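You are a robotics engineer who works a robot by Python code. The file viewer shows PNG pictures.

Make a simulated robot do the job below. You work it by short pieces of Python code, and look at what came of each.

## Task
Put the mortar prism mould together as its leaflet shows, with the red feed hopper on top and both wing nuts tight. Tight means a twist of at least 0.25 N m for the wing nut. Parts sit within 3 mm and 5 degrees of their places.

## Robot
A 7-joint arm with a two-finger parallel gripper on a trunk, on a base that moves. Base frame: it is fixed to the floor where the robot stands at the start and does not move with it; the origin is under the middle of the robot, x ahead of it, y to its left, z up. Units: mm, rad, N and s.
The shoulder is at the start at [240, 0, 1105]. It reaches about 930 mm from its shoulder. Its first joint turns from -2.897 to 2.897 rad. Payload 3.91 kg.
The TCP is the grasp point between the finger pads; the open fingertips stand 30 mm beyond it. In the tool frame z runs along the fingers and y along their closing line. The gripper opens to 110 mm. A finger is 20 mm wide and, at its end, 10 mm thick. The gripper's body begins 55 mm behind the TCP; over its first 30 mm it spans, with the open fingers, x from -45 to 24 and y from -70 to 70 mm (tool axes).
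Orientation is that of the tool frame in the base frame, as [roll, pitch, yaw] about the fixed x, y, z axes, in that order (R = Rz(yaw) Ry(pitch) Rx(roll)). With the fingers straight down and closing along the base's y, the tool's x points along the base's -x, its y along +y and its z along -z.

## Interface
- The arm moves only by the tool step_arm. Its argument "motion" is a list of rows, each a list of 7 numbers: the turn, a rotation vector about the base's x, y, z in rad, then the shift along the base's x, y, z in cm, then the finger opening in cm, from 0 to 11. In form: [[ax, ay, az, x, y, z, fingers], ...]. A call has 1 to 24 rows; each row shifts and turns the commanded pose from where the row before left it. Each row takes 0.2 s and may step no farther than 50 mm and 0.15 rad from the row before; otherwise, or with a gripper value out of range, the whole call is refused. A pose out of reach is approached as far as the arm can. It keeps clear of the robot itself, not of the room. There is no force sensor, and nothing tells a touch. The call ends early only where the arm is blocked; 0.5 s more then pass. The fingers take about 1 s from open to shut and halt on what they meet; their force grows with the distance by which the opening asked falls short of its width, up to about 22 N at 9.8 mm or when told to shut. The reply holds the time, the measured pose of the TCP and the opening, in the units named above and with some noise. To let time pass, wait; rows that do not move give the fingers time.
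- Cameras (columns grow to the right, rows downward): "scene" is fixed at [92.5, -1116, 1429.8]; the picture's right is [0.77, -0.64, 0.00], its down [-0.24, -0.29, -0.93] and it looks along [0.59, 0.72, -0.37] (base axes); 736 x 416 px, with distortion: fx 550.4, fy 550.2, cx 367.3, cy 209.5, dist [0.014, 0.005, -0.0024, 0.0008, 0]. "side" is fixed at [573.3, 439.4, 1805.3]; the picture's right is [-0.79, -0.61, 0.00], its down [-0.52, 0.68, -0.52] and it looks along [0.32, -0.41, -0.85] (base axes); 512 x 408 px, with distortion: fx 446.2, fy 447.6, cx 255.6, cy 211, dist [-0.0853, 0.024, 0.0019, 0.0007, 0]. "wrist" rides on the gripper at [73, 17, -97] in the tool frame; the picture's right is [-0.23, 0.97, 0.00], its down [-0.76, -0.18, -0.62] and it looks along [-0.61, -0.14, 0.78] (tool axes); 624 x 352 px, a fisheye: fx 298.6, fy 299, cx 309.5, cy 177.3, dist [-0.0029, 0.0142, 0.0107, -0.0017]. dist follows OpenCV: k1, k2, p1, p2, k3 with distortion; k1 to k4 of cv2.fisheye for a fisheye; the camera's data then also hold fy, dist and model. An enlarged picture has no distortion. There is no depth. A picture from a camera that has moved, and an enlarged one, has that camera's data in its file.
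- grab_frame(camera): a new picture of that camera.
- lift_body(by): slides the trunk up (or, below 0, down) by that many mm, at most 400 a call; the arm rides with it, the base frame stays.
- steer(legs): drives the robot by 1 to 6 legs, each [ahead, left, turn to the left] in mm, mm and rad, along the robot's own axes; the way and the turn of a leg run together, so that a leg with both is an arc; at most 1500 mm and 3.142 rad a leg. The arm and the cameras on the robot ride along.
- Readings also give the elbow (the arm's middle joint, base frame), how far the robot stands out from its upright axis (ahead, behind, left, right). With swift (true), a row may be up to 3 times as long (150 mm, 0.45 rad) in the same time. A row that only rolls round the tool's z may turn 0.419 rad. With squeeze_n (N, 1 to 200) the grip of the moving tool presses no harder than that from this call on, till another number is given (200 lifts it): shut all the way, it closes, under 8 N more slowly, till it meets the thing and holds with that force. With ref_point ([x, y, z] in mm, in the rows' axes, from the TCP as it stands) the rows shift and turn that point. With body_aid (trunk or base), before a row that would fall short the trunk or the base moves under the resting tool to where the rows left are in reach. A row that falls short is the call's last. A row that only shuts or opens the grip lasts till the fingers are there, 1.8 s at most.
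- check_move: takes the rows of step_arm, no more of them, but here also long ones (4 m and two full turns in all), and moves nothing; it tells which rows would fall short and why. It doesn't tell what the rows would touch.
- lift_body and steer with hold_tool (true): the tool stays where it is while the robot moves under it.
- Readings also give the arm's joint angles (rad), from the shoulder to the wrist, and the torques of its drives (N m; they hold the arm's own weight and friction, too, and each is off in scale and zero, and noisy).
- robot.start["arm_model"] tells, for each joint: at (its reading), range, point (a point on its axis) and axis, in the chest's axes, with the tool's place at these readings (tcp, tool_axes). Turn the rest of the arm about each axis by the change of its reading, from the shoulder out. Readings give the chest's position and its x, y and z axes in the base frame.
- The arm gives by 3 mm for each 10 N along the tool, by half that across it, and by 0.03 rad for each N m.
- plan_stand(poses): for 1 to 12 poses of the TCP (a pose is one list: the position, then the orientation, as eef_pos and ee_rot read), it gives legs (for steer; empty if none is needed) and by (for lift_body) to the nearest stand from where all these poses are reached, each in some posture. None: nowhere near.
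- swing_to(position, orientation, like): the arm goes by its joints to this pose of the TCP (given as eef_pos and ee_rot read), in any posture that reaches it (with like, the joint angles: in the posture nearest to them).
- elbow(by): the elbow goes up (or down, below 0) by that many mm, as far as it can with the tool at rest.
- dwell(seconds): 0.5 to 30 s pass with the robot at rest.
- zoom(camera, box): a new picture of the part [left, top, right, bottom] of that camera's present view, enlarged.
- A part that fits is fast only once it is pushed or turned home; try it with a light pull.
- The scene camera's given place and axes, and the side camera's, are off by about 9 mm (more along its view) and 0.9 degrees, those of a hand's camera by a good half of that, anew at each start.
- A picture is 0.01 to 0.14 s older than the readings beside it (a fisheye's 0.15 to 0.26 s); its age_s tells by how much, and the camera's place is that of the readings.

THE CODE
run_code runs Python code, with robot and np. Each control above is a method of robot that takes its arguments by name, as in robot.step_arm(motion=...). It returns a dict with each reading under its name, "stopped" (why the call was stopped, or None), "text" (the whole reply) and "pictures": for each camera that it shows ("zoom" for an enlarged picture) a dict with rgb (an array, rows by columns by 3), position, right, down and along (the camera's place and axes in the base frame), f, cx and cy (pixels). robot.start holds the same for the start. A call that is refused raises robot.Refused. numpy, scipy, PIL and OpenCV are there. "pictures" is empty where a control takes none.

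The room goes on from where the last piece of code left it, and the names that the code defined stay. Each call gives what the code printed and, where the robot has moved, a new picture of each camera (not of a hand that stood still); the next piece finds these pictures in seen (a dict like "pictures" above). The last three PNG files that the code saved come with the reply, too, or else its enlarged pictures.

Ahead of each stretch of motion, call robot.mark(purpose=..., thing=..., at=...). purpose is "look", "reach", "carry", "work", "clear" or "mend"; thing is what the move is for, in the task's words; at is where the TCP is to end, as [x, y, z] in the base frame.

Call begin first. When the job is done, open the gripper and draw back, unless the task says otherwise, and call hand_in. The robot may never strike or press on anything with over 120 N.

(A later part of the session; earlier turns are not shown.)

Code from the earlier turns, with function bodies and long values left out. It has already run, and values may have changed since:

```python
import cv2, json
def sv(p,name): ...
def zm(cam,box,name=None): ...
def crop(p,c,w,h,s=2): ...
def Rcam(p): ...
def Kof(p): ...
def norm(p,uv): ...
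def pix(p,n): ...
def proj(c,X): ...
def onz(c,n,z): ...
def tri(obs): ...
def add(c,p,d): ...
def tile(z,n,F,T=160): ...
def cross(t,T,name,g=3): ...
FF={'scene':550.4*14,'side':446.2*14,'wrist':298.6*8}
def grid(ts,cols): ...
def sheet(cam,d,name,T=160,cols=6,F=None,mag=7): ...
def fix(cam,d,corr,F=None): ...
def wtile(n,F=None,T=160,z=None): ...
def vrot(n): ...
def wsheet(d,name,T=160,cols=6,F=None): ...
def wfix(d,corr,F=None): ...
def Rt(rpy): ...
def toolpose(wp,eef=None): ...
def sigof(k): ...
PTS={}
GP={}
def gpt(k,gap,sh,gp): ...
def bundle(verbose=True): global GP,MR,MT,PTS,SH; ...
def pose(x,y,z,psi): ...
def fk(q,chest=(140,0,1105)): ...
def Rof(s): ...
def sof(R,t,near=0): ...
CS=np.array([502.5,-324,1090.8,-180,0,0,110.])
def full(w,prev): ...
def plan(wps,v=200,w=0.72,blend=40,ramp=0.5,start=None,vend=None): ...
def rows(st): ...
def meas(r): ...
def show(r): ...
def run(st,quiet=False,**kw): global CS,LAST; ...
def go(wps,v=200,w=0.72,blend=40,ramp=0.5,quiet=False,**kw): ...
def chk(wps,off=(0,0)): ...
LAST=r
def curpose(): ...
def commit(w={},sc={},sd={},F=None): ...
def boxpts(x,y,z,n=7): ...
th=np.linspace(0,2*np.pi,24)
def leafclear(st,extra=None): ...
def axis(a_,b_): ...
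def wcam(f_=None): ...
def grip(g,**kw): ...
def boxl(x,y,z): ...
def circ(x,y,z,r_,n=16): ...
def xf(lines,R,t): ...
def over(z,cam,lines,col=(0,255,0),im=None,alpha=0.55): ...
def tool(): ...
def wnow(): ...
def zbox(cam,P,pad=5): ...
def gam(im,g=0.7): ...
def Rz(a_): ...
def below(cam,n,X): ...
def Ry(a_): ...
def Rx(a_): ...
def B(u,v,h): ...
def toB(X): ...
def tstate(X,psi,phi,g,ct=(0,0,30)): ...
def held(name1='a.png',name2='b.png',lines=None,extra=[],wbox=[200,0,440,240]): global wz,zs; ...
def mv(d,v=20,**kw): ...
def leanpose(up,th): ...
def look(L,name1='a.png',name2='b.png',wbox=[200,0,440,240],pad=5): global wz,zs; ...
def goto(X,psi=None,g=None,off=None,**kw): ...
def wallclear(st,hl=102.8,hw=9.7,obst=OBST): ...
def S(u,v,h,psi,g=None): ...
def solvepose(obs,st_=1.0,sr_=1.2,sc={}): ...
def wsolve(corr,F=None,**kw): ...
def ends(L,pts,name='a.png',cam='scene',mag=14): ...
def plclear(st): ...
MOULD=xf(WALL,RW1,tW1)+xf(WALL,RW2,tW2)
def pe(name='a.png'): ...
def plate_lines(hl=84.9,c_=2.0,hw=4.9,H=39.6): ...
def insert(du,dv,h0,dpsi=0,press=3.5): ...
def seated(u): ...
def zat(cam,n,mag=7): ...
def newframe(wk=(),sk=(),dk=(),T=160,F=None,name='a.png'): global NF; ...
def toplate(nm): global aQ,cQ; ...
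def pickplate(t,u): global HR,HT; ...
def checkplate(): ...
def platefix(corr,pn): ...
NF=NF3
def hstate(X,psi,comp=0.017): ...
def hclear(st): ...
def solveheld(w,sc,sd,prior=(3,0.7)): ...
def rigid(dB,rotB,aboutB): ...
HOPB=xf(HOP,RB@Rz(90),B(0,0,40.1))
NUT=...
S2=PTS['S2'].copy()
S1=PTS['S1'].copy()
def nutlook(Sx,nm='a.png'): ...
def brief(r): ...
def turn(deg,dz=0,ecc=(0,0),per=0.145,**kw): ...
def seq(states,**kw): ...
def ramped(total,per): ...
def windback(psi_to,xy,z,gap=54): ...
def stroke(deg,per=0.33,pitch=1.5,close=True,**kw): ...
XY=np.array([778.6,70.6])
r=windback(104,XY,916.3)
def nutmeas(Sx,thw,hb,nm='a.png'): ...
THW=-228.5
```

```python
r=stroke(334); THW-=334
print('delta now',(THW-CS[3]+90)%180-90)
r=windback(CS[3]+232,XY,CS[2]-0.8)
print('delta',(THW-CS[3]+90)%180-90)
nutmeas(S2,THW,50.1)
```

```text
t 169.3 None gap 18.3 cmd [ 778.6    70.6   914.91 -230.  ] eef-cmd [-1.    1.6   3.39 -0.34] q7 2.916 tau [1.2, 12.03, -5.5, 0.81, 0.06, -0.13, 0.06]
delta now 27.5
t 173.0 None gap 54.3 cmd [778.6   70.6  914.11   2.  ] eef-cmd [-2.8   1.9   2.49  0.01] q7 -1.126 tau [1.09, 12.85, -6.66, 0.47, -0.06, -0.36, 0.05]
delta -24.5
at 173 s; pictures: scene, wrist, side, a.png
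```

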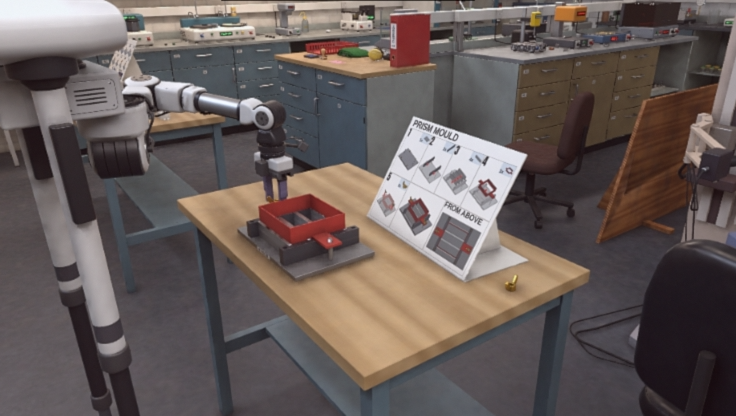

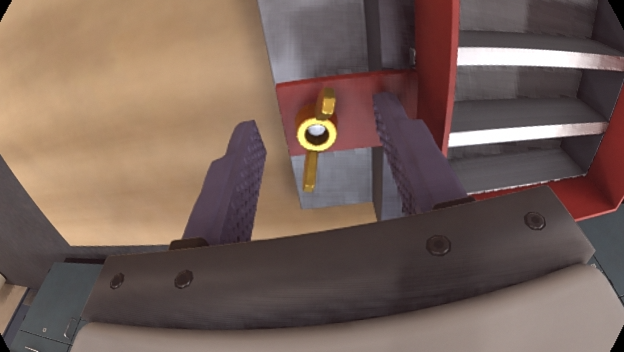

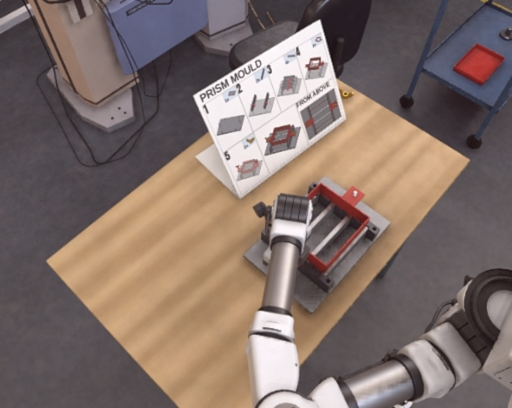

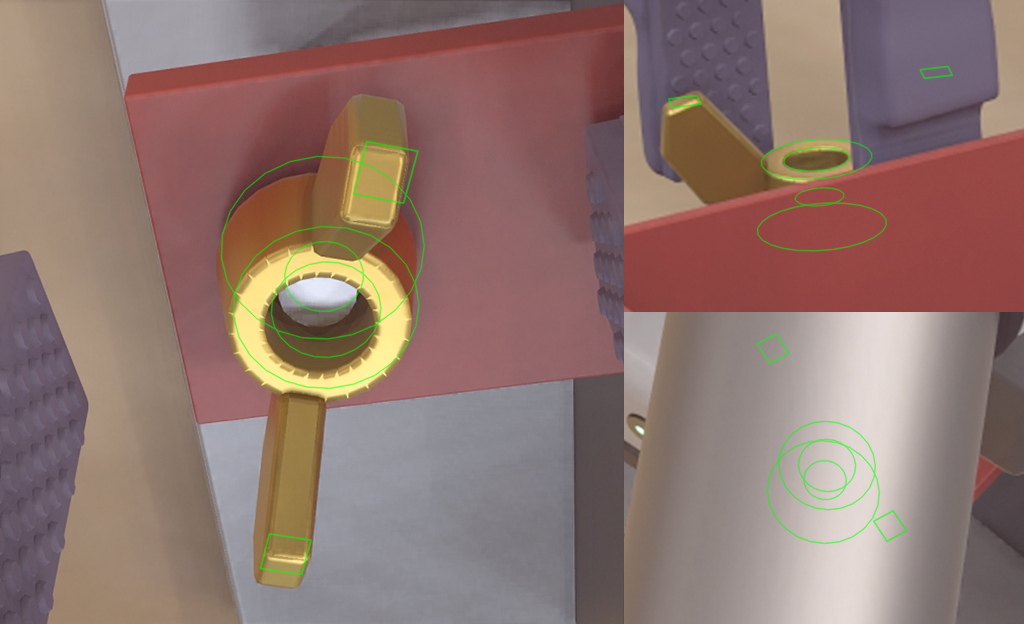

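```python
r=stroke(232); THW-=232
assert not r['stopped'] and abs(r['joint torques'][6])<0.18
r=windback(104,XY,CS[2]-0.3)
r=stroke(334); THW-=334
assert not r['stopped'] and abs(r['joint torques'][6])<0.18
r=windback(104,XY,CS[2])
print('delta',(THW-CS[3]+90)%180-90)
nutmeas(S2,THW,47.74)
```

```text
t 177.3 None gap 19.3 cmd [ 778.6    70.6   913.14 -230.  ] eef-cmd [-1.8   2.2   2.06 -0.51] q7 2.916 tau [1.47, 12.52, -6.4, 0.69, -0.04, -0.21, 0.02]
t 181.8 None gap 53.8 cmd [778.6   70.6  912.84 104.  ] eef-cmd [-2.1   2.    2.16  0.05] q7 -2.908 tau [1.37, 12.95, -6.17, -0.32, -0.06, -0.33, -0.01]
t 186.6 None gap 19.1 cmd [ 778.6    70.6   911.45 -230.  ] eef-cmd [-1.9   1.2   2.15 -0.17] q7 2.916 tau [1.36, 12.43, -6.48, 0.57, -0.04, -0.25, 0.0]
t 191.1 None gap 54.3 cmd [778.6   70.6  911.45 104.  ] eef-cmd [-2.2   1.4   2.05  0.05] q7 -2.889 tau [1.37, 11.9, -5.85, -0.27, -0.02, -0.36, 0.03]
delta 27.5
at 191 s; pictures: scene, wrist, side, a.png
```

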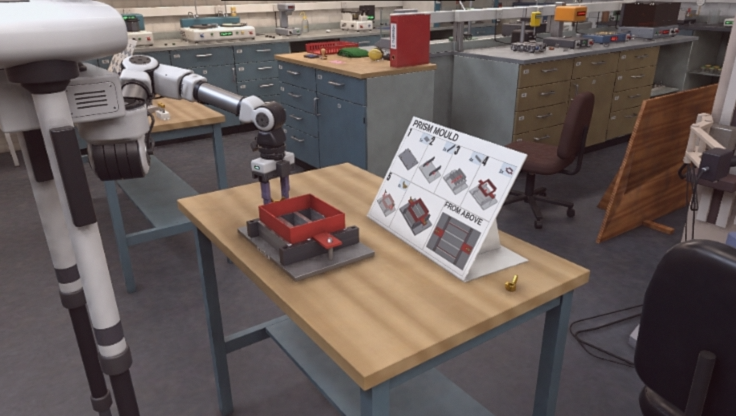

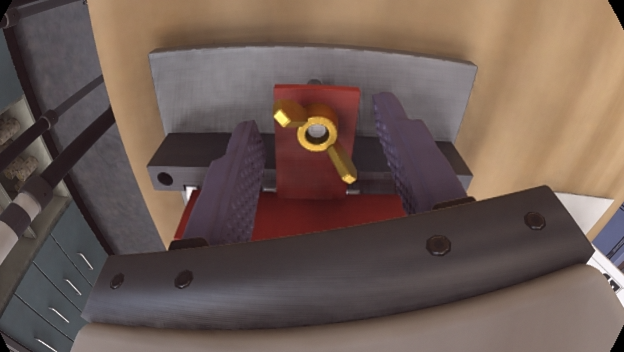

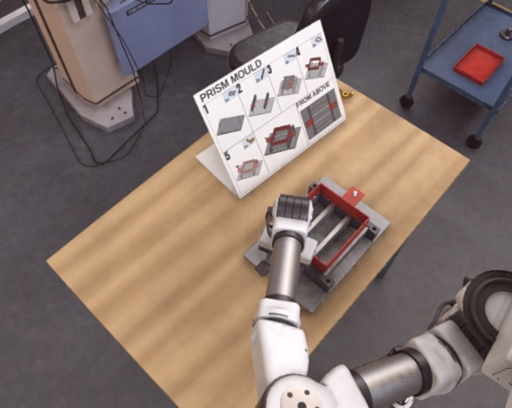

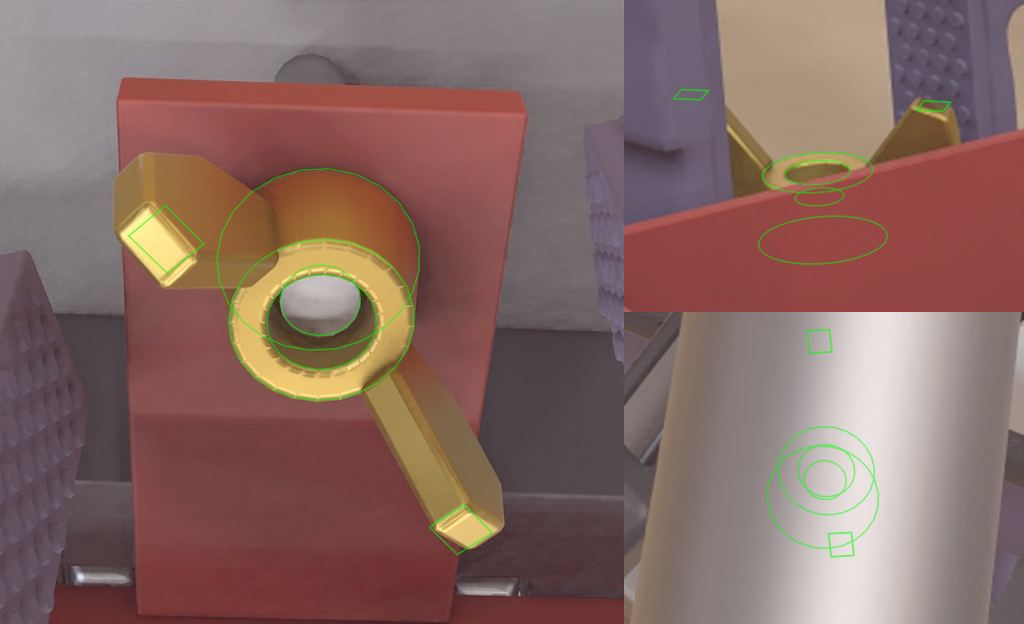

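```python
r=stroke(290); THW-=290
assert not r['stopped'] and abs(r['joint torques'][6])<0.18
r=windback(CS[3]+232,XY,CS[2]+0.3)
print('delta',(THW-CS[3]+90)%180-90)
r=stroke(60,per=0.22); THW-=60
while abs(r['joint torques'][6])<0.15 and not r['stopped'] and CS[3]>-195:
    r=stroke(35,per=0.22,close=False); THW-=35
nutmeas(S2,THW,46.0)
```

```text
t 195.9 None gap 18.8 cmd [ 778.6    70.6   910.24 -186.  ] eef-cmd [-1.8   1.5   2.06 -0.05] q7 2.147 tau [1.19, 12.32, -6.56, 0.56, 0.01, -0.16, 0.08]
t 199.3 None gap 54.2 cmd [778.6   70.6  910.54  46.  ] eef-cmd [-1.8   2.    1.26  0.07] q7 -1.887 tau [1.65, 12.69, -6.28, -0.5, -0.09, -0.33, 0.04]
delta -24.5
t 201.9 None gap 18.8 cmd [778.6   70.6  910.29 -14.  ] eef-cmd [-2.2   1.5   1.61 -0.09] q7 -0.85 tau [1.61, 12.37, -6.09, -0.21, 0.22, -0.24, 0.05]
t 203.1 None gap 18.9 cmd [778.6   70.6  910.15 -49.  ] eef-cmd [-2.2   1.6   2.15  0.01] q7 -0.241 tau [1.42, 11.93, -6.52, 0.44, -0.05, -0.29, 0.14]
t 204.2 None gap 18.7 cmd [778.6  70.6 910.  -84. ] eef-cmd [-2.4   0.8   3.    0.29] q7 0.368 tau [0.93, 12.54, -5.15, 0.69, -0.04, -0.21, 0.1]
t 205.5 None gap 35.2 cmd [ 778.6    70.6   909.85 -119.  ] eef-cmd [-3.3   2.5   3.65  6.99] q7 0.86 tau [4.16, 12.55, -6.4, 2.16, 1.37, -0.36, 3.82]
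at 208 s; pictures: scene, wrist, side, a.png
```

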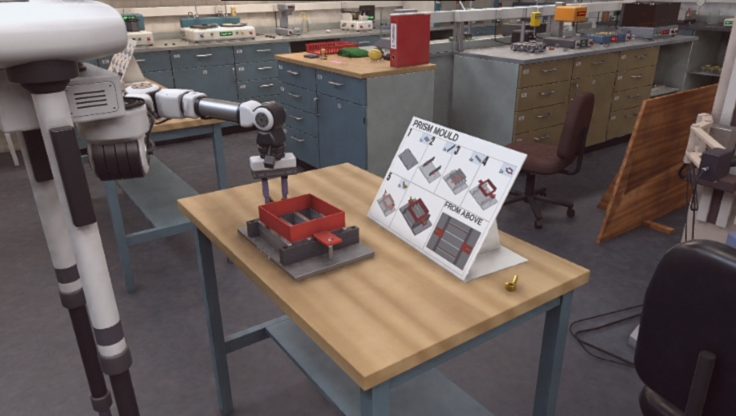

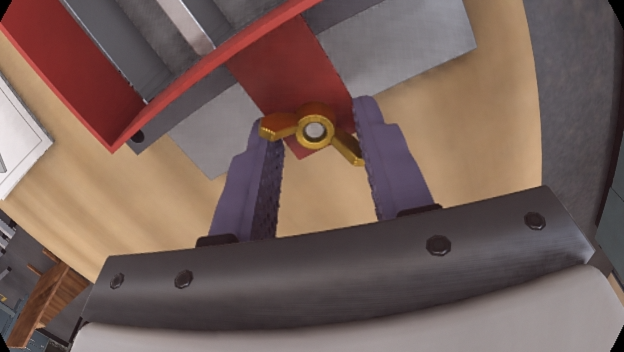

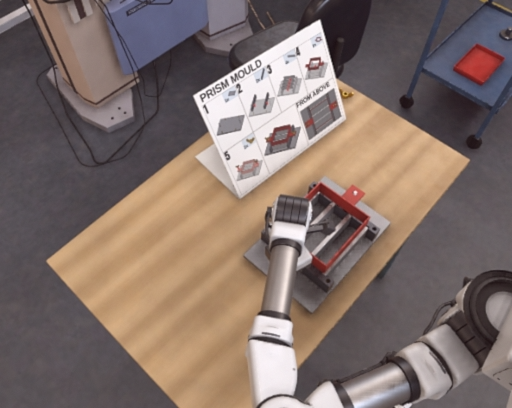

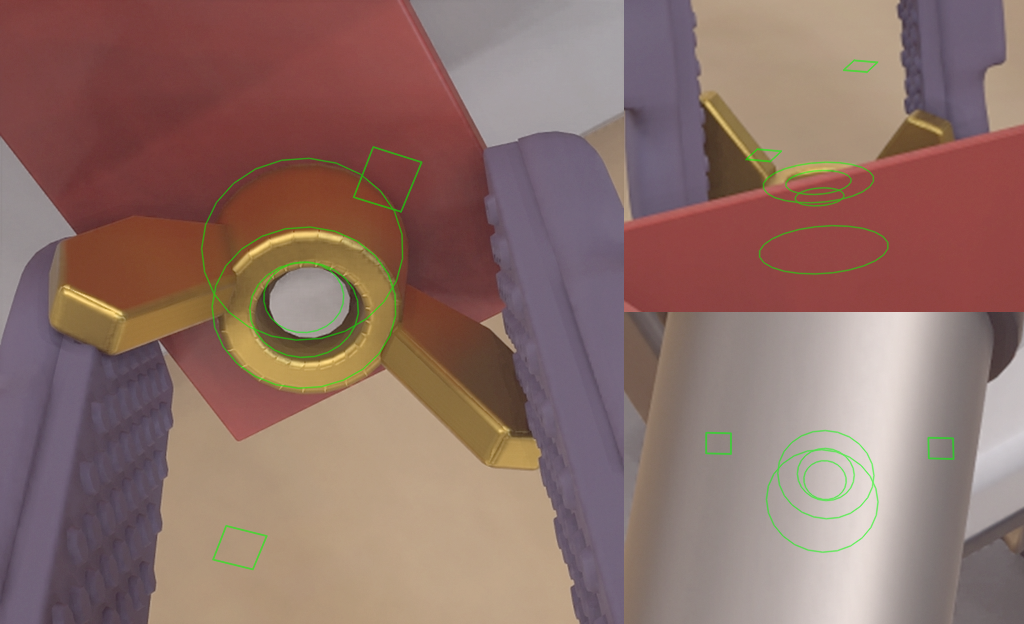

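```python
robot.mark(purpose='clear',thing='first wing nut',at=[776,72,955])
a_=CS.copy(); a_[3]+=4; b_=CS.copy(); b_[3]+=8; c_=b_.copy(); c_[6]=56
r=seq([a_,b_,b_.copy(),c_]); brief(r)
def mouldcheck(nm='b.png'):
    sv(grid([cross(tile(zat('scene',proj('scene',PTS[k])),proj('scene',PTS[k]),FF['scene']),160,k) for k in('S1','A','C','D','wR','wRf')]+[cross(tile(zat('side',proj('side',PTS[k])),proj('side',PTS[k]),FF['side']),160,k) for k in('S1','A','C','D','wR','wL')],6),nm)
mouldcheck(); THW=-112+58; nutmeas(S2,THW,46.0)
```

```text
t 209.8 None gap 56.6 cmd [ 778.6    70.6   909.85 -111.  ] eef-cmd [-2.4   1.8   1.65 -0.1 ] q7 0.843 tau [1.39, 12.09, -6.56, 0.43, -0.09, -0.3, 0.04]
at 210 s; pictures: scene, wrist, side, b.png, a.png
```

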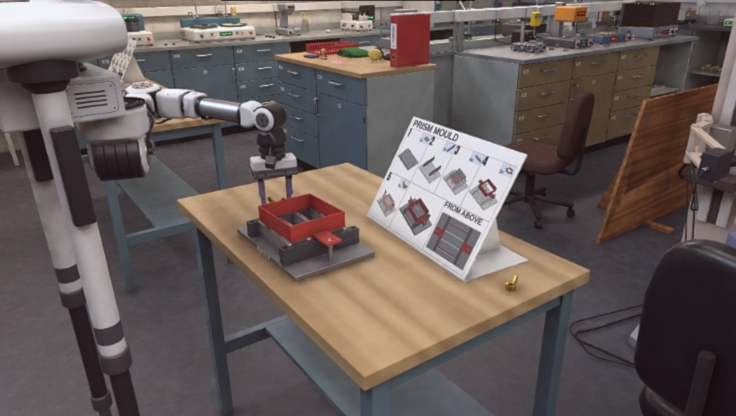

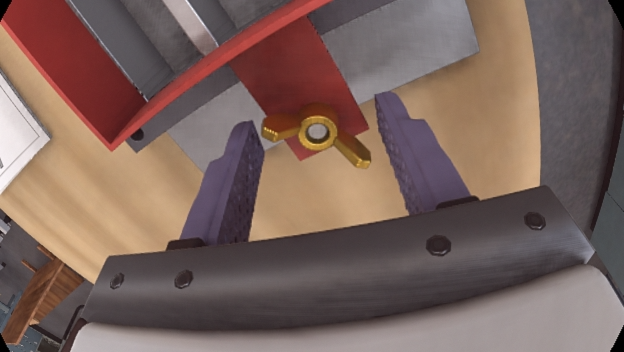

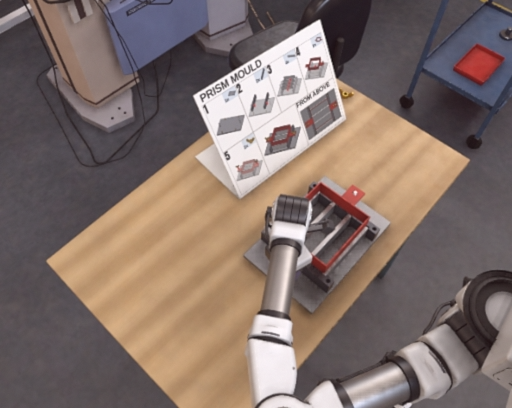

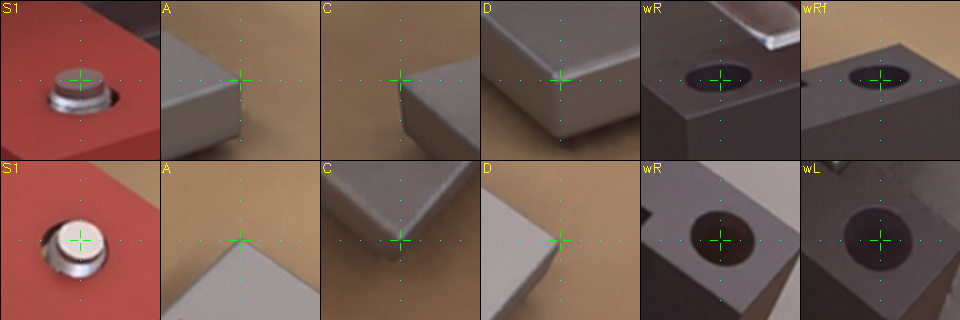

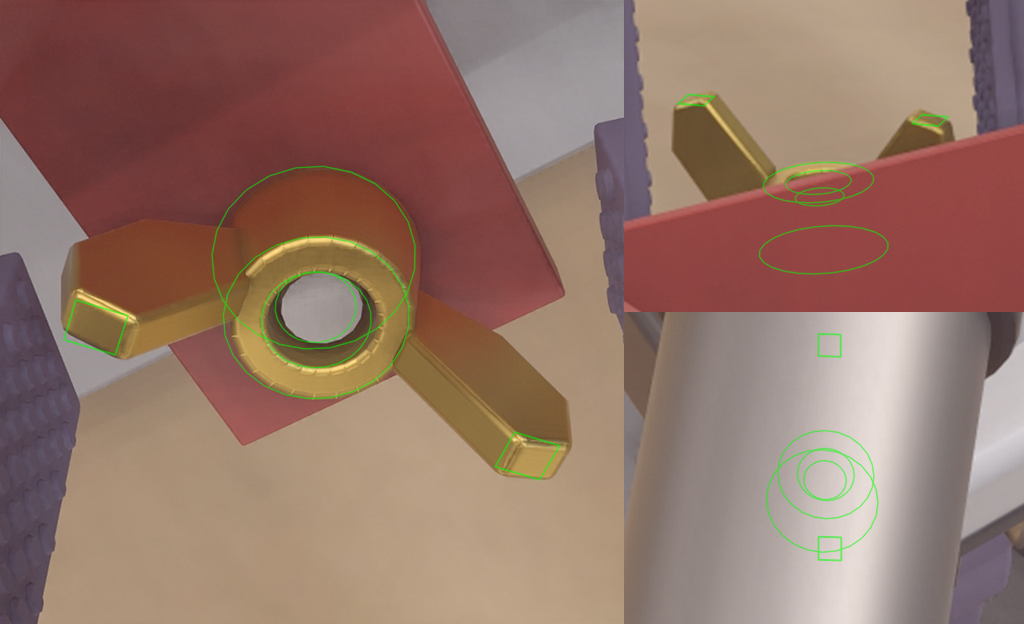

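```python
ends(HOPB,[B(0,-110,50),B(-70,0,55)],'a.png',mag=8)
z1=zat('side',proj('side',B(0,-110,50)),8); z2=zat('side',proj('side',B(-70,60,60)),7)
sv(np.hstack([over(z,'side',HOPB,im=gam(z['rgb'])) for z in(z1,z2)]),'b.png')
wz=zm('wrist',[80,0,380,200]); sv(over(wz,wnow(),HOPB+MOULD,im=gam(wz['rgb'])),'c.png')
```

```text
at 210 s; pictures: a.png, b.png, c.png
```

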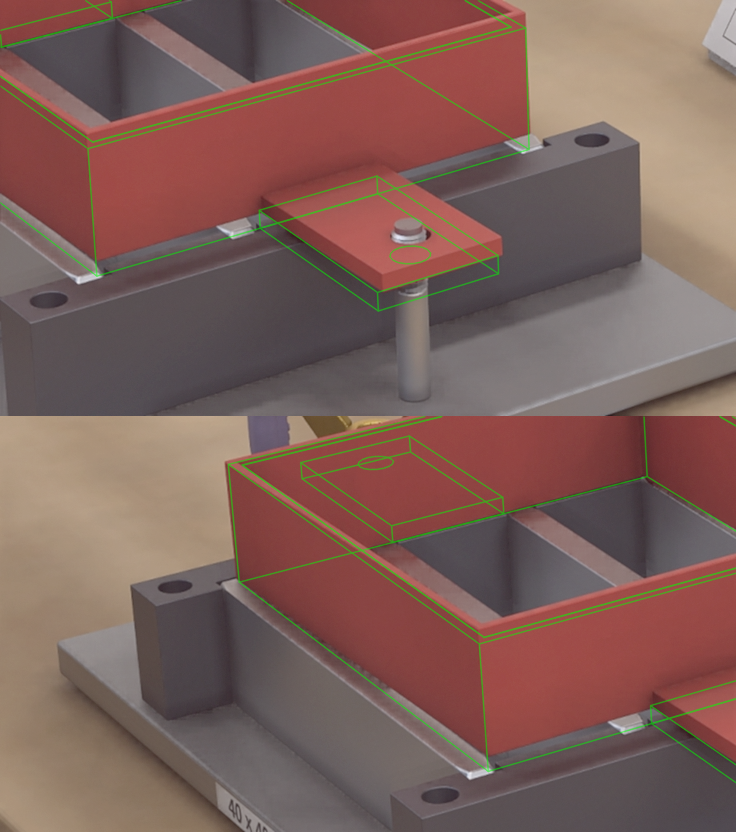

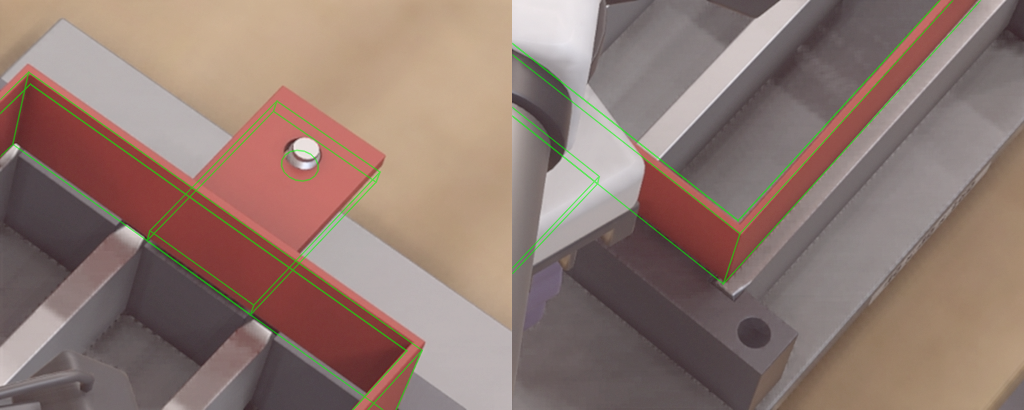

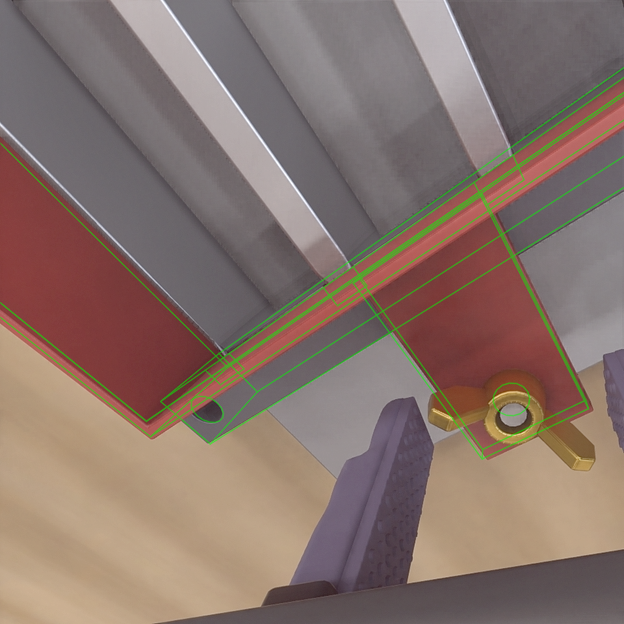

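```python
robot.mark(purpose='mend',thing='first wing nut',at=[776.5,71.9,912])
def tabheight():
    """height of the right tab above its flat place, from the scene camera (edge search)"""
    X=B(8,-150,43); z=zat('scene',proj('scene',X),14); im=z['rgb'].astype(float)
    hs=np.arange(30,60,0.05); u=pix(z,proj('scene',np.array([B(13,-150.5,h) for h in hs])))
    red=np.array([cv2.getRectSubPix(z['rgb'],(3,1),tuple(map(float,p_))).astype(float).mean((0,1)) for p_ in u]); f_=red[:,0]-red[:,1]
    return hs[np.argmax(f_>0.5*np.percentile(f_,80))]
print('tab underside',tabheight())
r=windback(-22,XY,910.2,gap=56)
a_=CS.copy(); a_[6]=0; r=seq([a_]); brief(r)
for i in range(7):
    b_=CS.copy(); b_[3]+=5; r=seq([b_]); brief(r); print('   tab',tabheight())
    if abs(r['joint torques'][6])>1.2: break
nutmeas(S2,THW,46.0)
```

```text
tab underside 45.75000000000023
t 211.5 None gap 56.6 cmd [778.6  70.6 910.2 -22. ] eef-cmd [-2.7   0.    1.4  -0.23] q7 -0.709 tau [1.31, 12.53, -6.52, 0.02, 0.04, -0.34, 0.03]
t 212.4 None gap 18.9 cmd [778.6  70.6 910.2 -22. ] eef-cmd [-2.4   0.5   1.3  -0.29] q7 -0.705 tau [1.54, 12.47, -6.5, 0.35, -0.22, -0.43, -0.01]
t 213.0 None gap 18.9 cmd [778.6  70.6 910.2 -17. ] eef-cmd [-2.4  0.5  1.3 -0.3] q7 -0.791 tau [1.48, 12.79, -6.15, 0.15, -0.24, -0.49, -0.09]
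   tab 45.60000000000022
t 213.5 None gap 18.9 cmd [778.6  70.6 910.2 -12. ] eef-cmd [-2.4   0.5   1.3  -0.49] q7 -0.873 tau [1.4, 12.91, -6.31, 0.06, -0.18, -0.39, -0.14]
   tab 45.35000000000022
t 214.1 None gap 18.9 cmd [778.6  70.6 910.2  -7. ] eef-cmd [-2.4   0.5   1.4  -0.33] q7 -0.962 tau [1.22, 12.85, -6.17, -0.07, -0.19, -0.38, -0.09]
   tab 45.100000000000215
t 214.6 None gap 18.9 cmd [778.6  70.6 910.2  -2. ] eef-cmd [-2.4   0.5   1.4  -0.23] q7 -1.051 tau [1.19, 12.99, -6.05, -0.03, -0.15, -0.33, -0.07]
   tab 44.85000000000021
t 215.1 None gap 18.9 cmd [778.6  70.6 910.2   3. ] eef-cmd [-2.4   0.5   1.4  -0.48] q7 -1.133 tau [1.33, 12.95, -6.15, -0.08, -0.12, -0.39, -0.13]
   tab 44.60000000000021
t 215.8 None gap 18.9 cmd [778.6  70.6 910.2   8. ] eef-cmd [-2.4   0.5   1.4  -0.27] q7 -1.225 tau [1.61, 13.87, -6.47, -0.1, -0.01, -0.53, -0.1]
   tab 44.400000000000205
t 216.3 None gap 18.9 cmd [778.6  70.6 910.2  13. ] eef-cmd [-2.4   0.5   1.5  -0.17] q7 -1.314 tau [1.51, 12.98, -6.14, -0.17, -0.08, -0.35, -0.08]
   tab 44.2500000000002
at 216 s; pictures: scene, wrist, side, a.png
```

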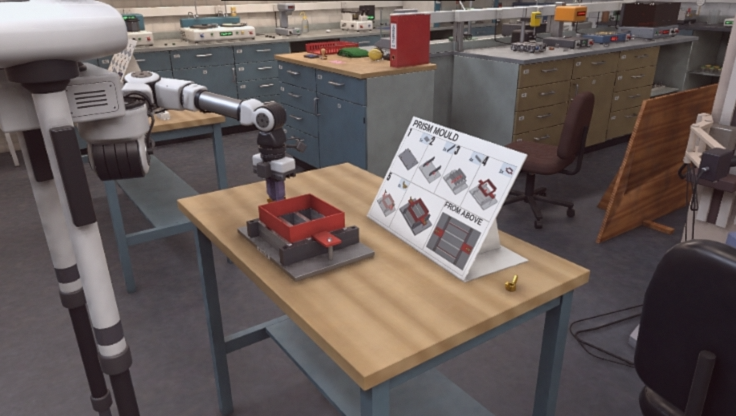

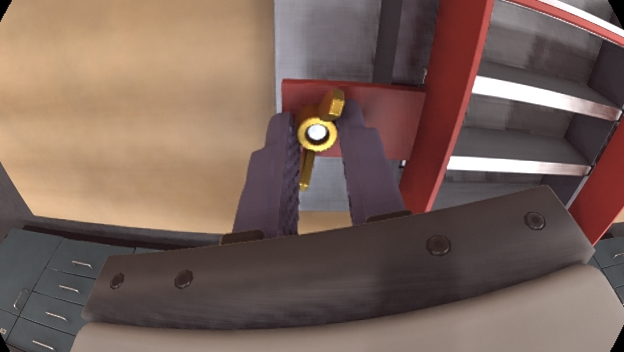

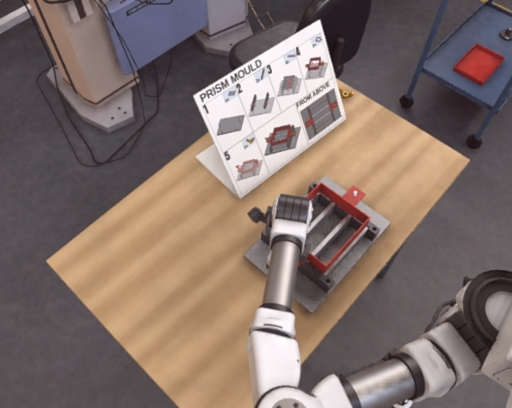

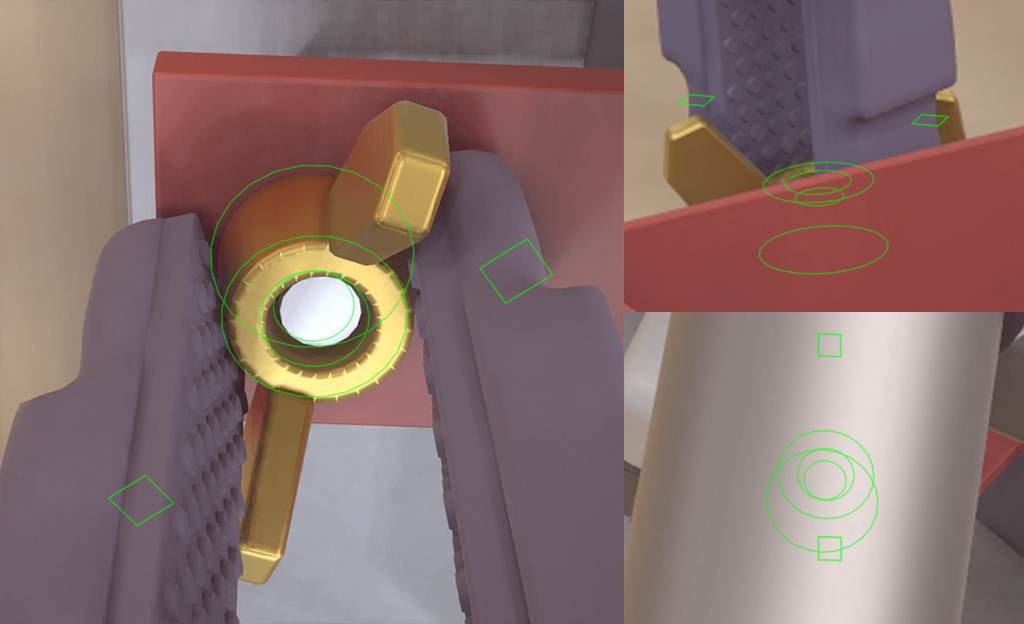

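```python
r=stroke(-88,per=0.3,close=False); print('tab',tabheight(),CS[3])
```

```text
t 218.0 None gap 18.9 cmd [778.6   70.6  910.57 101.  ] eef-cmd [-2.4   0.5   1.43 -0.27] q7 -2.833 tau [1.4, 12.74, -6.06, -0.29, -0.01, -0.46, -0.07]
tab 40.70000000000015 101.0
at 218 s; pictures: scene, wrist, side, 685_zoom.png
```

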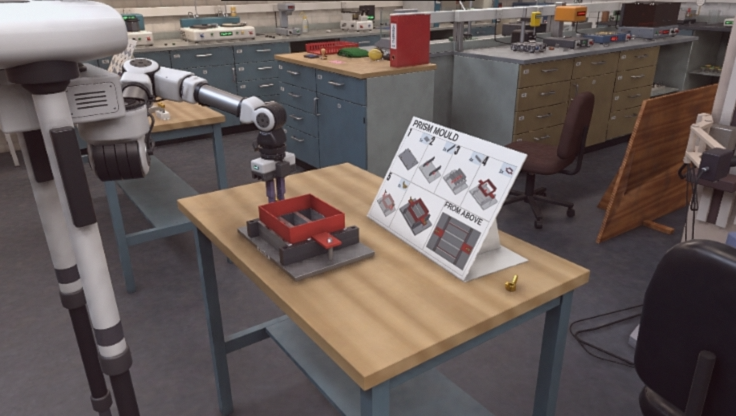

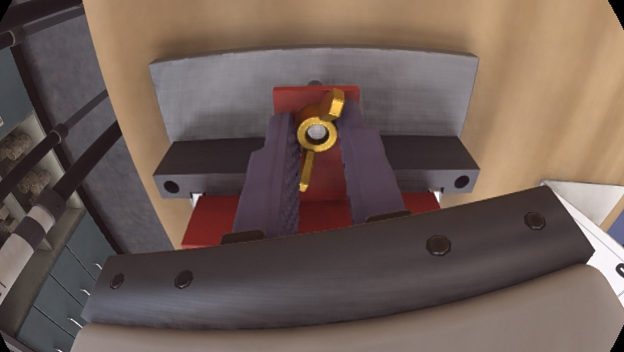

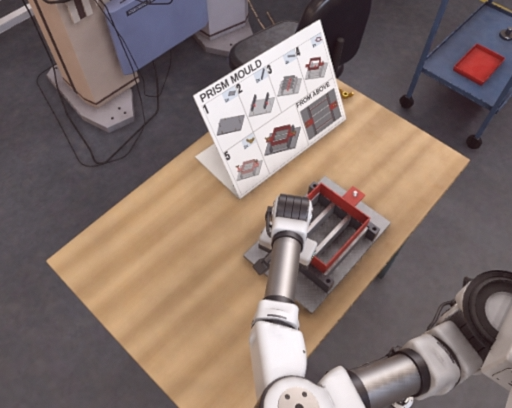

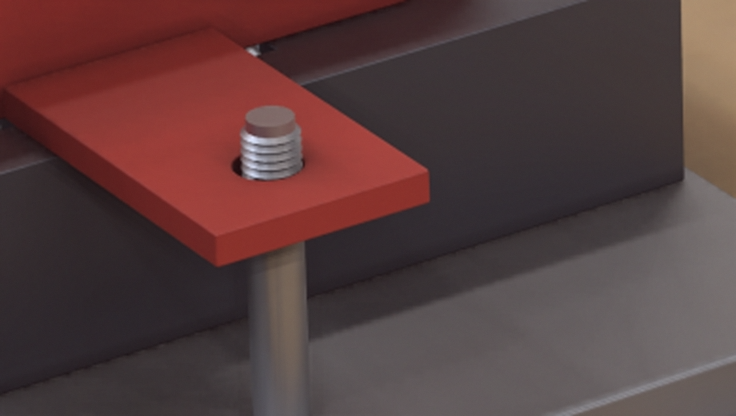

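```python
THW1=70.
robot.mark(purpose='clear',thing='first wing nut',at=[776.5,72,962])
a_=CS.copy(); a_[6]=32; r=seq([a_])
r=go([dict(z=961)],v=130)
zl=zm('scene',[440,200,560,305]); sv(zl,'a.png')
HAND=np.vstack([boxpts((-24,24),(-57,57),(-110,-55)),boxpts((-46,-20),(-22,22),(-115,-55)),boxpts((48,95),(-10,42),(-125,-75)),np.array([[58*np.cos(a_),58*np.sin(a_),z] for a_ in th for z in np.linspace(-260,-140,6)]),np.array([[44*np.cos(a_),44*np.sin(a_),z] for a_ in th for z in np.linspace(-140,-110,3)])])
cN=PTS['N2'].copy(); _,aN=axis('N2b','N2a'); print(cN,aN)
for ps in(aN,aN-10,aN-19):
    print(ps,leafclear([np.r_[cN[:2],z,ps,0,0,30] for z in(851,870,890,920,950)]))
print(robot.plan_stand(poses=[pose(cN[0],cN[1],851,0),pose(754,-197,912,0),pose(776,72,912,0)])['text'])
chk([(cN[0]-60,cN[1],940,0),(cN[0],cN[1],851,0),(cN[0]-60,cN[1],940,0),(754,-197,925,60),(754,-197,912,60),(754,-197,912,-250),(776,72,960,-100),(776,72,912,40)],(10,-230))
```

```text
4 rows
t 219.9 stopped None gap 32.0 
 cmd [778.6  70.6 961.  101. ] [0. 0.] 
 eef [775.3   71.3  963.8  100.73] [4.01 0.34]
 q [-1.194, 1.915, 1.52, 2.251, 1.271, 1.396, -2.798] tau [1.07, 12.19, -6.22, -1.11, -0.13, -0.2, 0.04] elbow [566.0, 360.8, 1221.2] chest [309.3, 61.0, 1097.6]
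[ 978.73 -533.06  831.35] 9.417552627772098
9.417552627772098 (np.float64(10.1), array([ 978.73, -533.06,  890.  ,    9.42]))
-0.582447372227902 (np.float64(11.8), array([ 978.73, -533.06,  870.  ,   -0.58]))
-9.582447372227902 (np.float64(14.7), array([ 978.73, -533.06,  851.  ,   -9.58]))
legs: [[75.0, -300.0, 0.0]]
by: 0.0
would fall short: row 8 (row 8: joint 7 at its end (1 is at the shoulder); short by 2.0 mm and 0.087 rad; another posture of the arm reaches the last pose; with body_aid the robot looks for a place from which the rows are in reach)
at 220 s; pictures: scene, wrist, side, a.png
```

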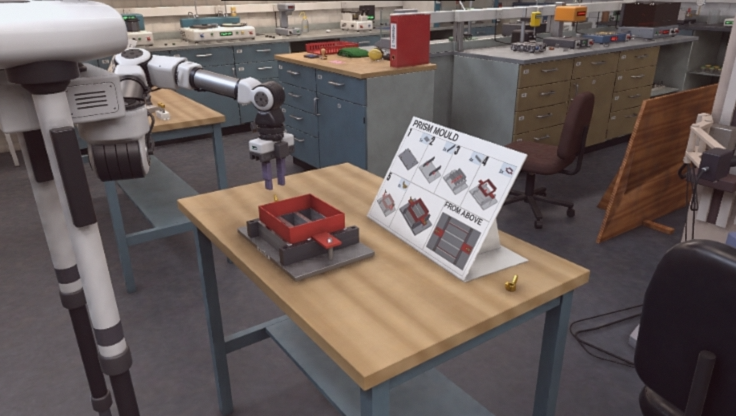

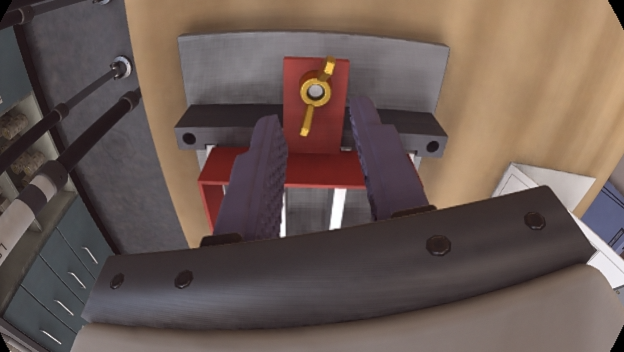

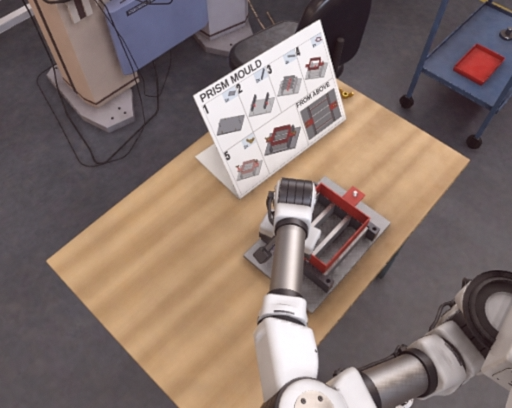

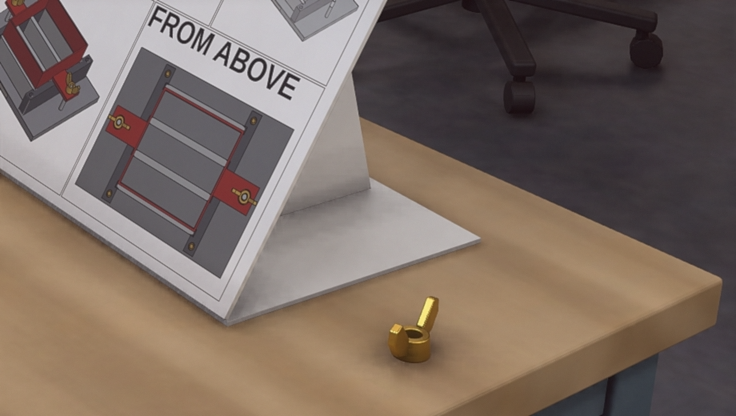

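```python
robot.mark(purpose='reach',thing='second wing nut',at=[float(cN[0]),float(cN[1]),851])
m0=meas(LAST); ch0=np.array(LAST['chest position'])
r=robot.steer(legs=[[10,-230,0]]); LAST=r; print(r['text'])
m1=meas(r); print(m1[:4]-m0[:4],np.array(r['chest position'])-ch0)
CS[:2]+=(m1[:2]-m0[:2]+(np.array(r['chest position'])-ch0)[:2])/2; CS[3]+=m1[3]-m0[3]
psN=aN-17
st=plan([(870,-480,945,10),(cN[0]-3,cN[1]-14,915,psN),(cN[0]+1,cN[1]-2,884,psN)],v=[220,150,60],blend=[70,20,0])
print(len(st),leafclear(st)); print(robot.check_move(motion=rows(st))['text'])
assert leafclear(st)[0]>13 and not r['stopped']
r=run(st)
newframe(['N2','N2a','N2b','LBR'],['N2','fRa','fRb'],[],T=240)
zl=zm('scene',[430,110,570,310]); sv(zl,'b.png')
```

```text
t: 222.3
eef_pos: [785.2, -155.7, 962.7]
ee_rot: [-3.14, -0.002, 1.758]
finger_gap: 32.0
joint angles: [-1.194, 1.915, 1.522, 2.251, 1.271, 1.396, -2.798]
joint torques: [1.2, 11.62, -6.21, -1.4, -0.09, -0.33, 0.03]
elbow: [575.5, 134.1, 1223.7]
trunk travel left (down, up): [-613.0, 69.0]
robot x, y, heading: [181.8, -169.3, 0.001]
stands out: [666.0, 340.0, 376.0, 340.0]
chest position: [318.4, -167.5, 1098.1]
chest axes: [[1.0, -0.0008, -0.0001], [0.0008, 1.0, -0.0005], [0.0001, 0.0005, 1.0]]
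[   9.9 -227.    -1.1    0. ] [   9.1 -228.5    0.5]
21 (np.float64(15.8), array([ 979.73, -535.06,  884.  ,   -7.58]))
every row is in reach
20 rows
t 226.8 stopped None gap 32.0 
 cmd [ 979.73 -535.06  884.     -7.58] [0. 0.] 
 eef [ 975.   -535.7   886.4    -8.02] [-2.99 -2.61]
 q [0.087, 1.634, 1.709, 0.993, 1.443, 1.487, -0.934] tau [1.31, 21.89, -5.86, 0.19, -0.04, -0.35, -0.04] elbow [769.7, -236.4, 1115.8] chest [319.0, -169.6, 1096.9]
at 227 s; pictures: scene, wrist, side, a.png, b.png
```

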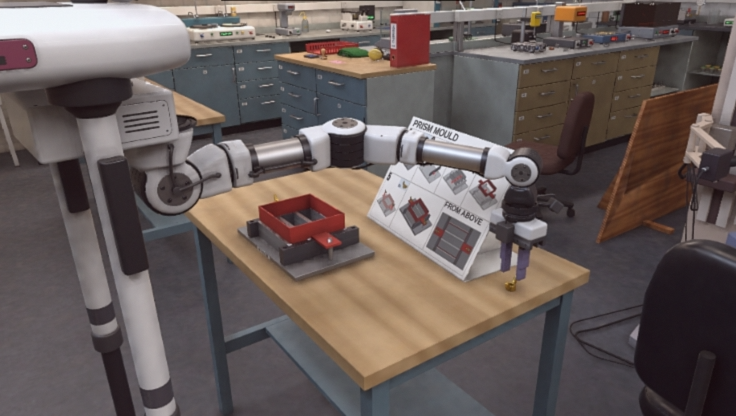

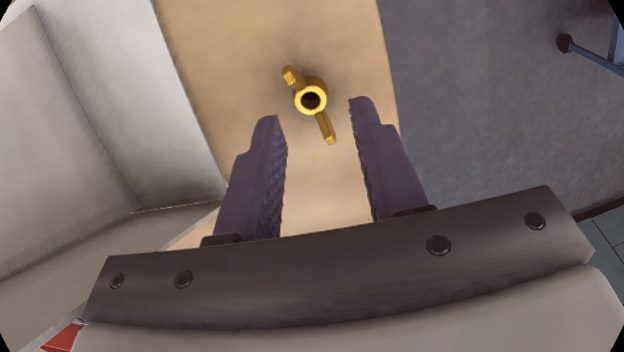

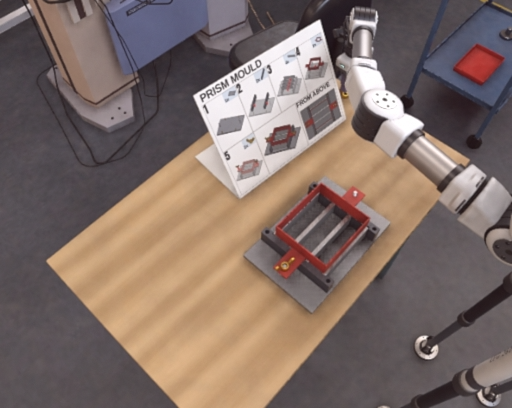

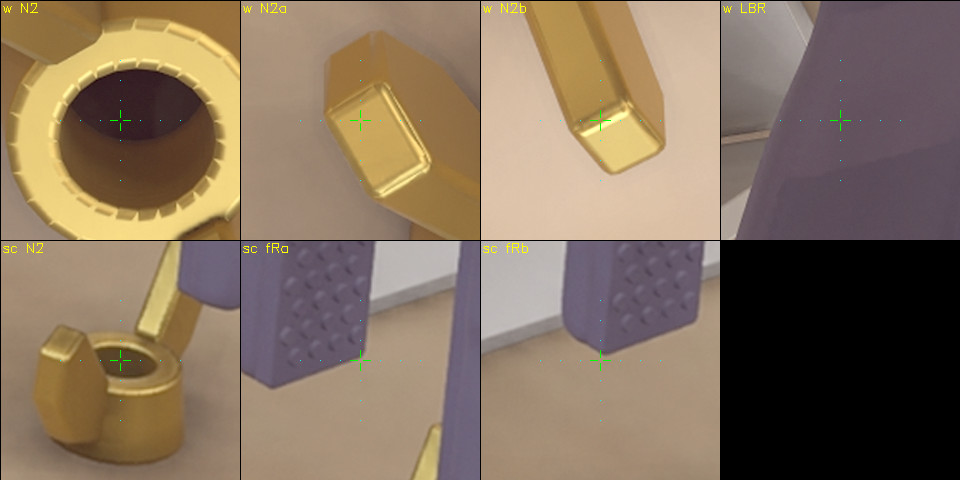

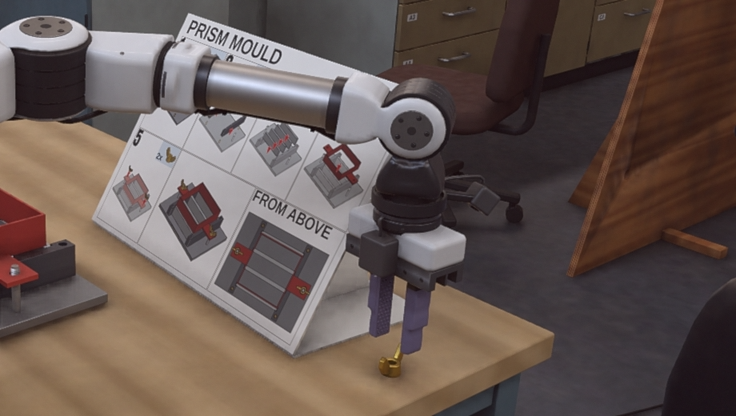

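```python
g_=LAST['finger_gap']
R,t=wsolve(dict(N2=(17,19),N2a=(18,19),N2b=(18,21)),sc=[('scene',NF['scene']['fRa']+np.array([5,-4])/FF['scene'],gpt('fRa',g_,SH,GP)),('scene',NF['scene']['fRb']+np.array([6,-7])/FF['scene'],gpt('fRb',g_,SH,GP))],st_=1.5)
print(t,t-CS[:3])
s=CS.copy(); s[:3]+=np.r_[cN[:2],851.2]-t; s[3]+=0.4; s[4:6]=[0.002,0.002]
r=go([s],v=45)
newframe(['N2','N2a','N2b'],['fRa','fRb'],[],T=320)
```

```text
pose corr [ 0.12 -0.03 -0.08  1.81  0.5   0.08] cost 3.1
[ 976.81 -535.2   886.48] [-2.92 -0.15  2.48]
7 rows
t 229.1 stopped None gap 32.0 
 cmd [ 981.65 -532.91  848.72   -7.18] [2. 2.] 
 eef [ 980.1  -532.4   849.7    -7.51] [-1.58  0.21]
 q [0.091, 1.585, 1.733, 0.976, 1.466, 1.442, -0.93] tau [1.23, 21.78, -5.73, 0.04, -0.05, -0.33, 0.03] elbow [774.7, -235.9, 1096.0] chest [319.0, -169.6, 1096.9]
at 229 s; pictures: scene, wrist, side, a.png
```

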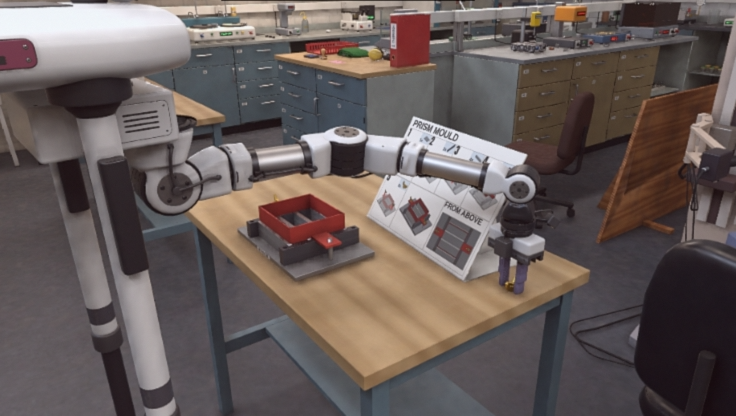

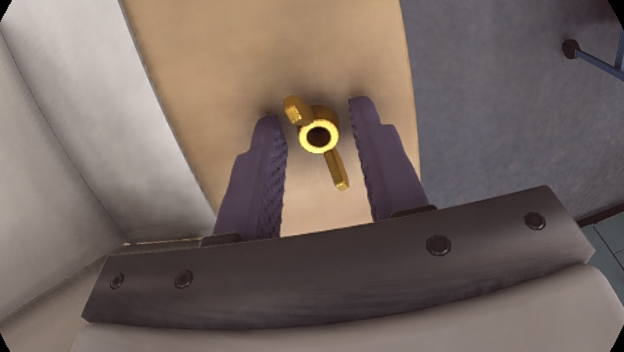

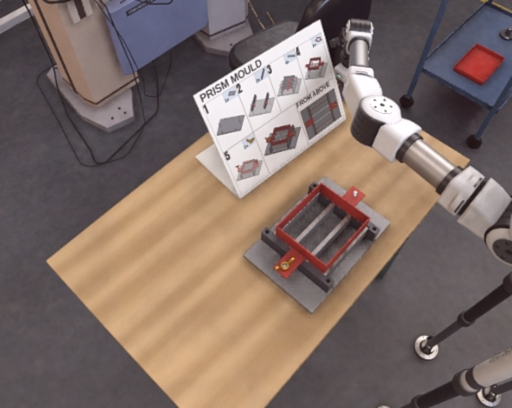

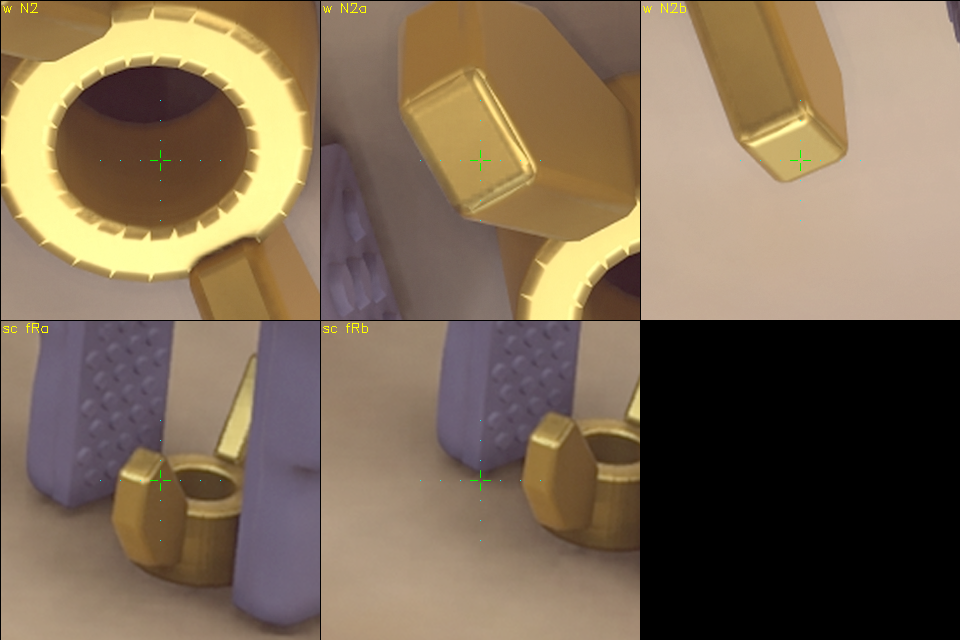

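```python
g_=LAST['finger_gap']
R,t=wsolve(dict(N2=(-8,-14),N2a=(-11,-20),N2b=(-5,-13)),sc=[('scene',NF['scene']['fRb']+np.array([2,-10])/FF['scene'],gpt('fRb',g_,SH,GP))],st_=1.3)
q=(cN-t)@R; print(t,'nut top centre in tool',q,t-CS[:3])
assert abs(q[0])<2
r=grip(0)
HT=np.array([q[0],0,t[2]-819.3]); HR=Rt([np.pi,0,0]).T@Rz(17)
robot.mark(purpose='carry',thing='second wing nut',at=[float(S1[0]),float(S1[1]),920])
st=plan([np.r_[CS[0]-3,CS[1]-10,885,CS[3],0,0,0],(880,-500,925,15),(S1[0]+4,S1[1]-14,933,84),(S1[0]+2.5,S1[1]-0.6,922.5,84)],v=[80,200,200,40],blend=[15,60,8,0])
print(len(st),leafclear(st)); print(robot.check_move(motion=rows(st))['text'])
assert leafclear(st)[0]>11 and 17<r['finger_gap']<22
r=run(st); print(r['text'])
TP={'nt':HT+HR@[0,0,12],'wa':HT+HR@[20.7,0,24.8],'wb':HT+HR@[-20.7,0,24.8]}
nutlook(S1)
newframe(['wR','wRf','A','D','S1'],['nt','wa','wb'],['nt','wa','wb'],T=240,name='b.png')
```

```text
pose corr [ 0.19 -0.27 -0.19 -0.11 -0.34  1.6 ] cost 5.1
[ 979.99 -532.74  851.3 ] nut top centre in tool [-1.21  0.45 19.95] [-1.66  0.17  2.58]
1 rows
t 229.8 stopped None gap 19.2 
 cmd [ 981.65 -532.91  848.72   -7.18] [2. 2.] 
 eef [ 980.1  -532.3   849.5    -7.51] [-1.58  0.21]
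 q [0.091, 1.585, 1.735, 0.976, 1.468, 1.442, -0.93] tau [1.38, 21.96, -5.91, 0.2, -0.04, -0.33, -0.01] elbow [774.7, -235.9, 1096.0] chest [319.1, -169.6, 1096.9]
19 (np.float64(14.0), array([ 981.65, -532.91,  848.72,   -7.18]))
every row is in reach
18 rows
t 233.9 stopped None gap 19.2 
 cmd [ 756.47 -197.59  922.5    84.  ] [0. 0.] 
 eef [ 755.3  -196.7   925.6    83.65] [6.25 1.91]
 q [-1.105, 1.894, 1.599, 2.361, 1.36, 1.33, -2.688] tau [1.82, 11.17, -5.72, -0.54, 0.04, -0.37, -0.04] elbow [603.5, 118.9, 1208.5] chest [319.2, -169.7, 1097.8]
t: 233.9
eef_pos: [755.3, -196.7, 925.6]
ee_rot: [-3.139, -0.006, 1.46]
finger_gap: 19.2
joint angles: [-1.105, 1.894, 1.599, 2.361, 1.36, 1.33, -2.688]
joint torques: [1.82, 11.17, -5.72, -0.54, 0.04, -0.37, -0.04]
elbow: [603.5, 118.9, 1208.5]
joints allow a turn about the tool's z of: [5.585, -0.349]
trunk travel left (down, up): [-613.0, 69.0]
robot x, y, heading: [181.8, -169.7, -0.001]
stands out: [634.0, 340.0, 361.0, 340.0]
chest position: [319.2, -169.7, 1097.8]
chest axes: [[1.0, -0.0009, 0.0], [0.0009, 1.0, 0.0], [0.0, 0.0, 1.0]]
at 234 s; pictures: scene, wrist, side, a.png, b.png
```

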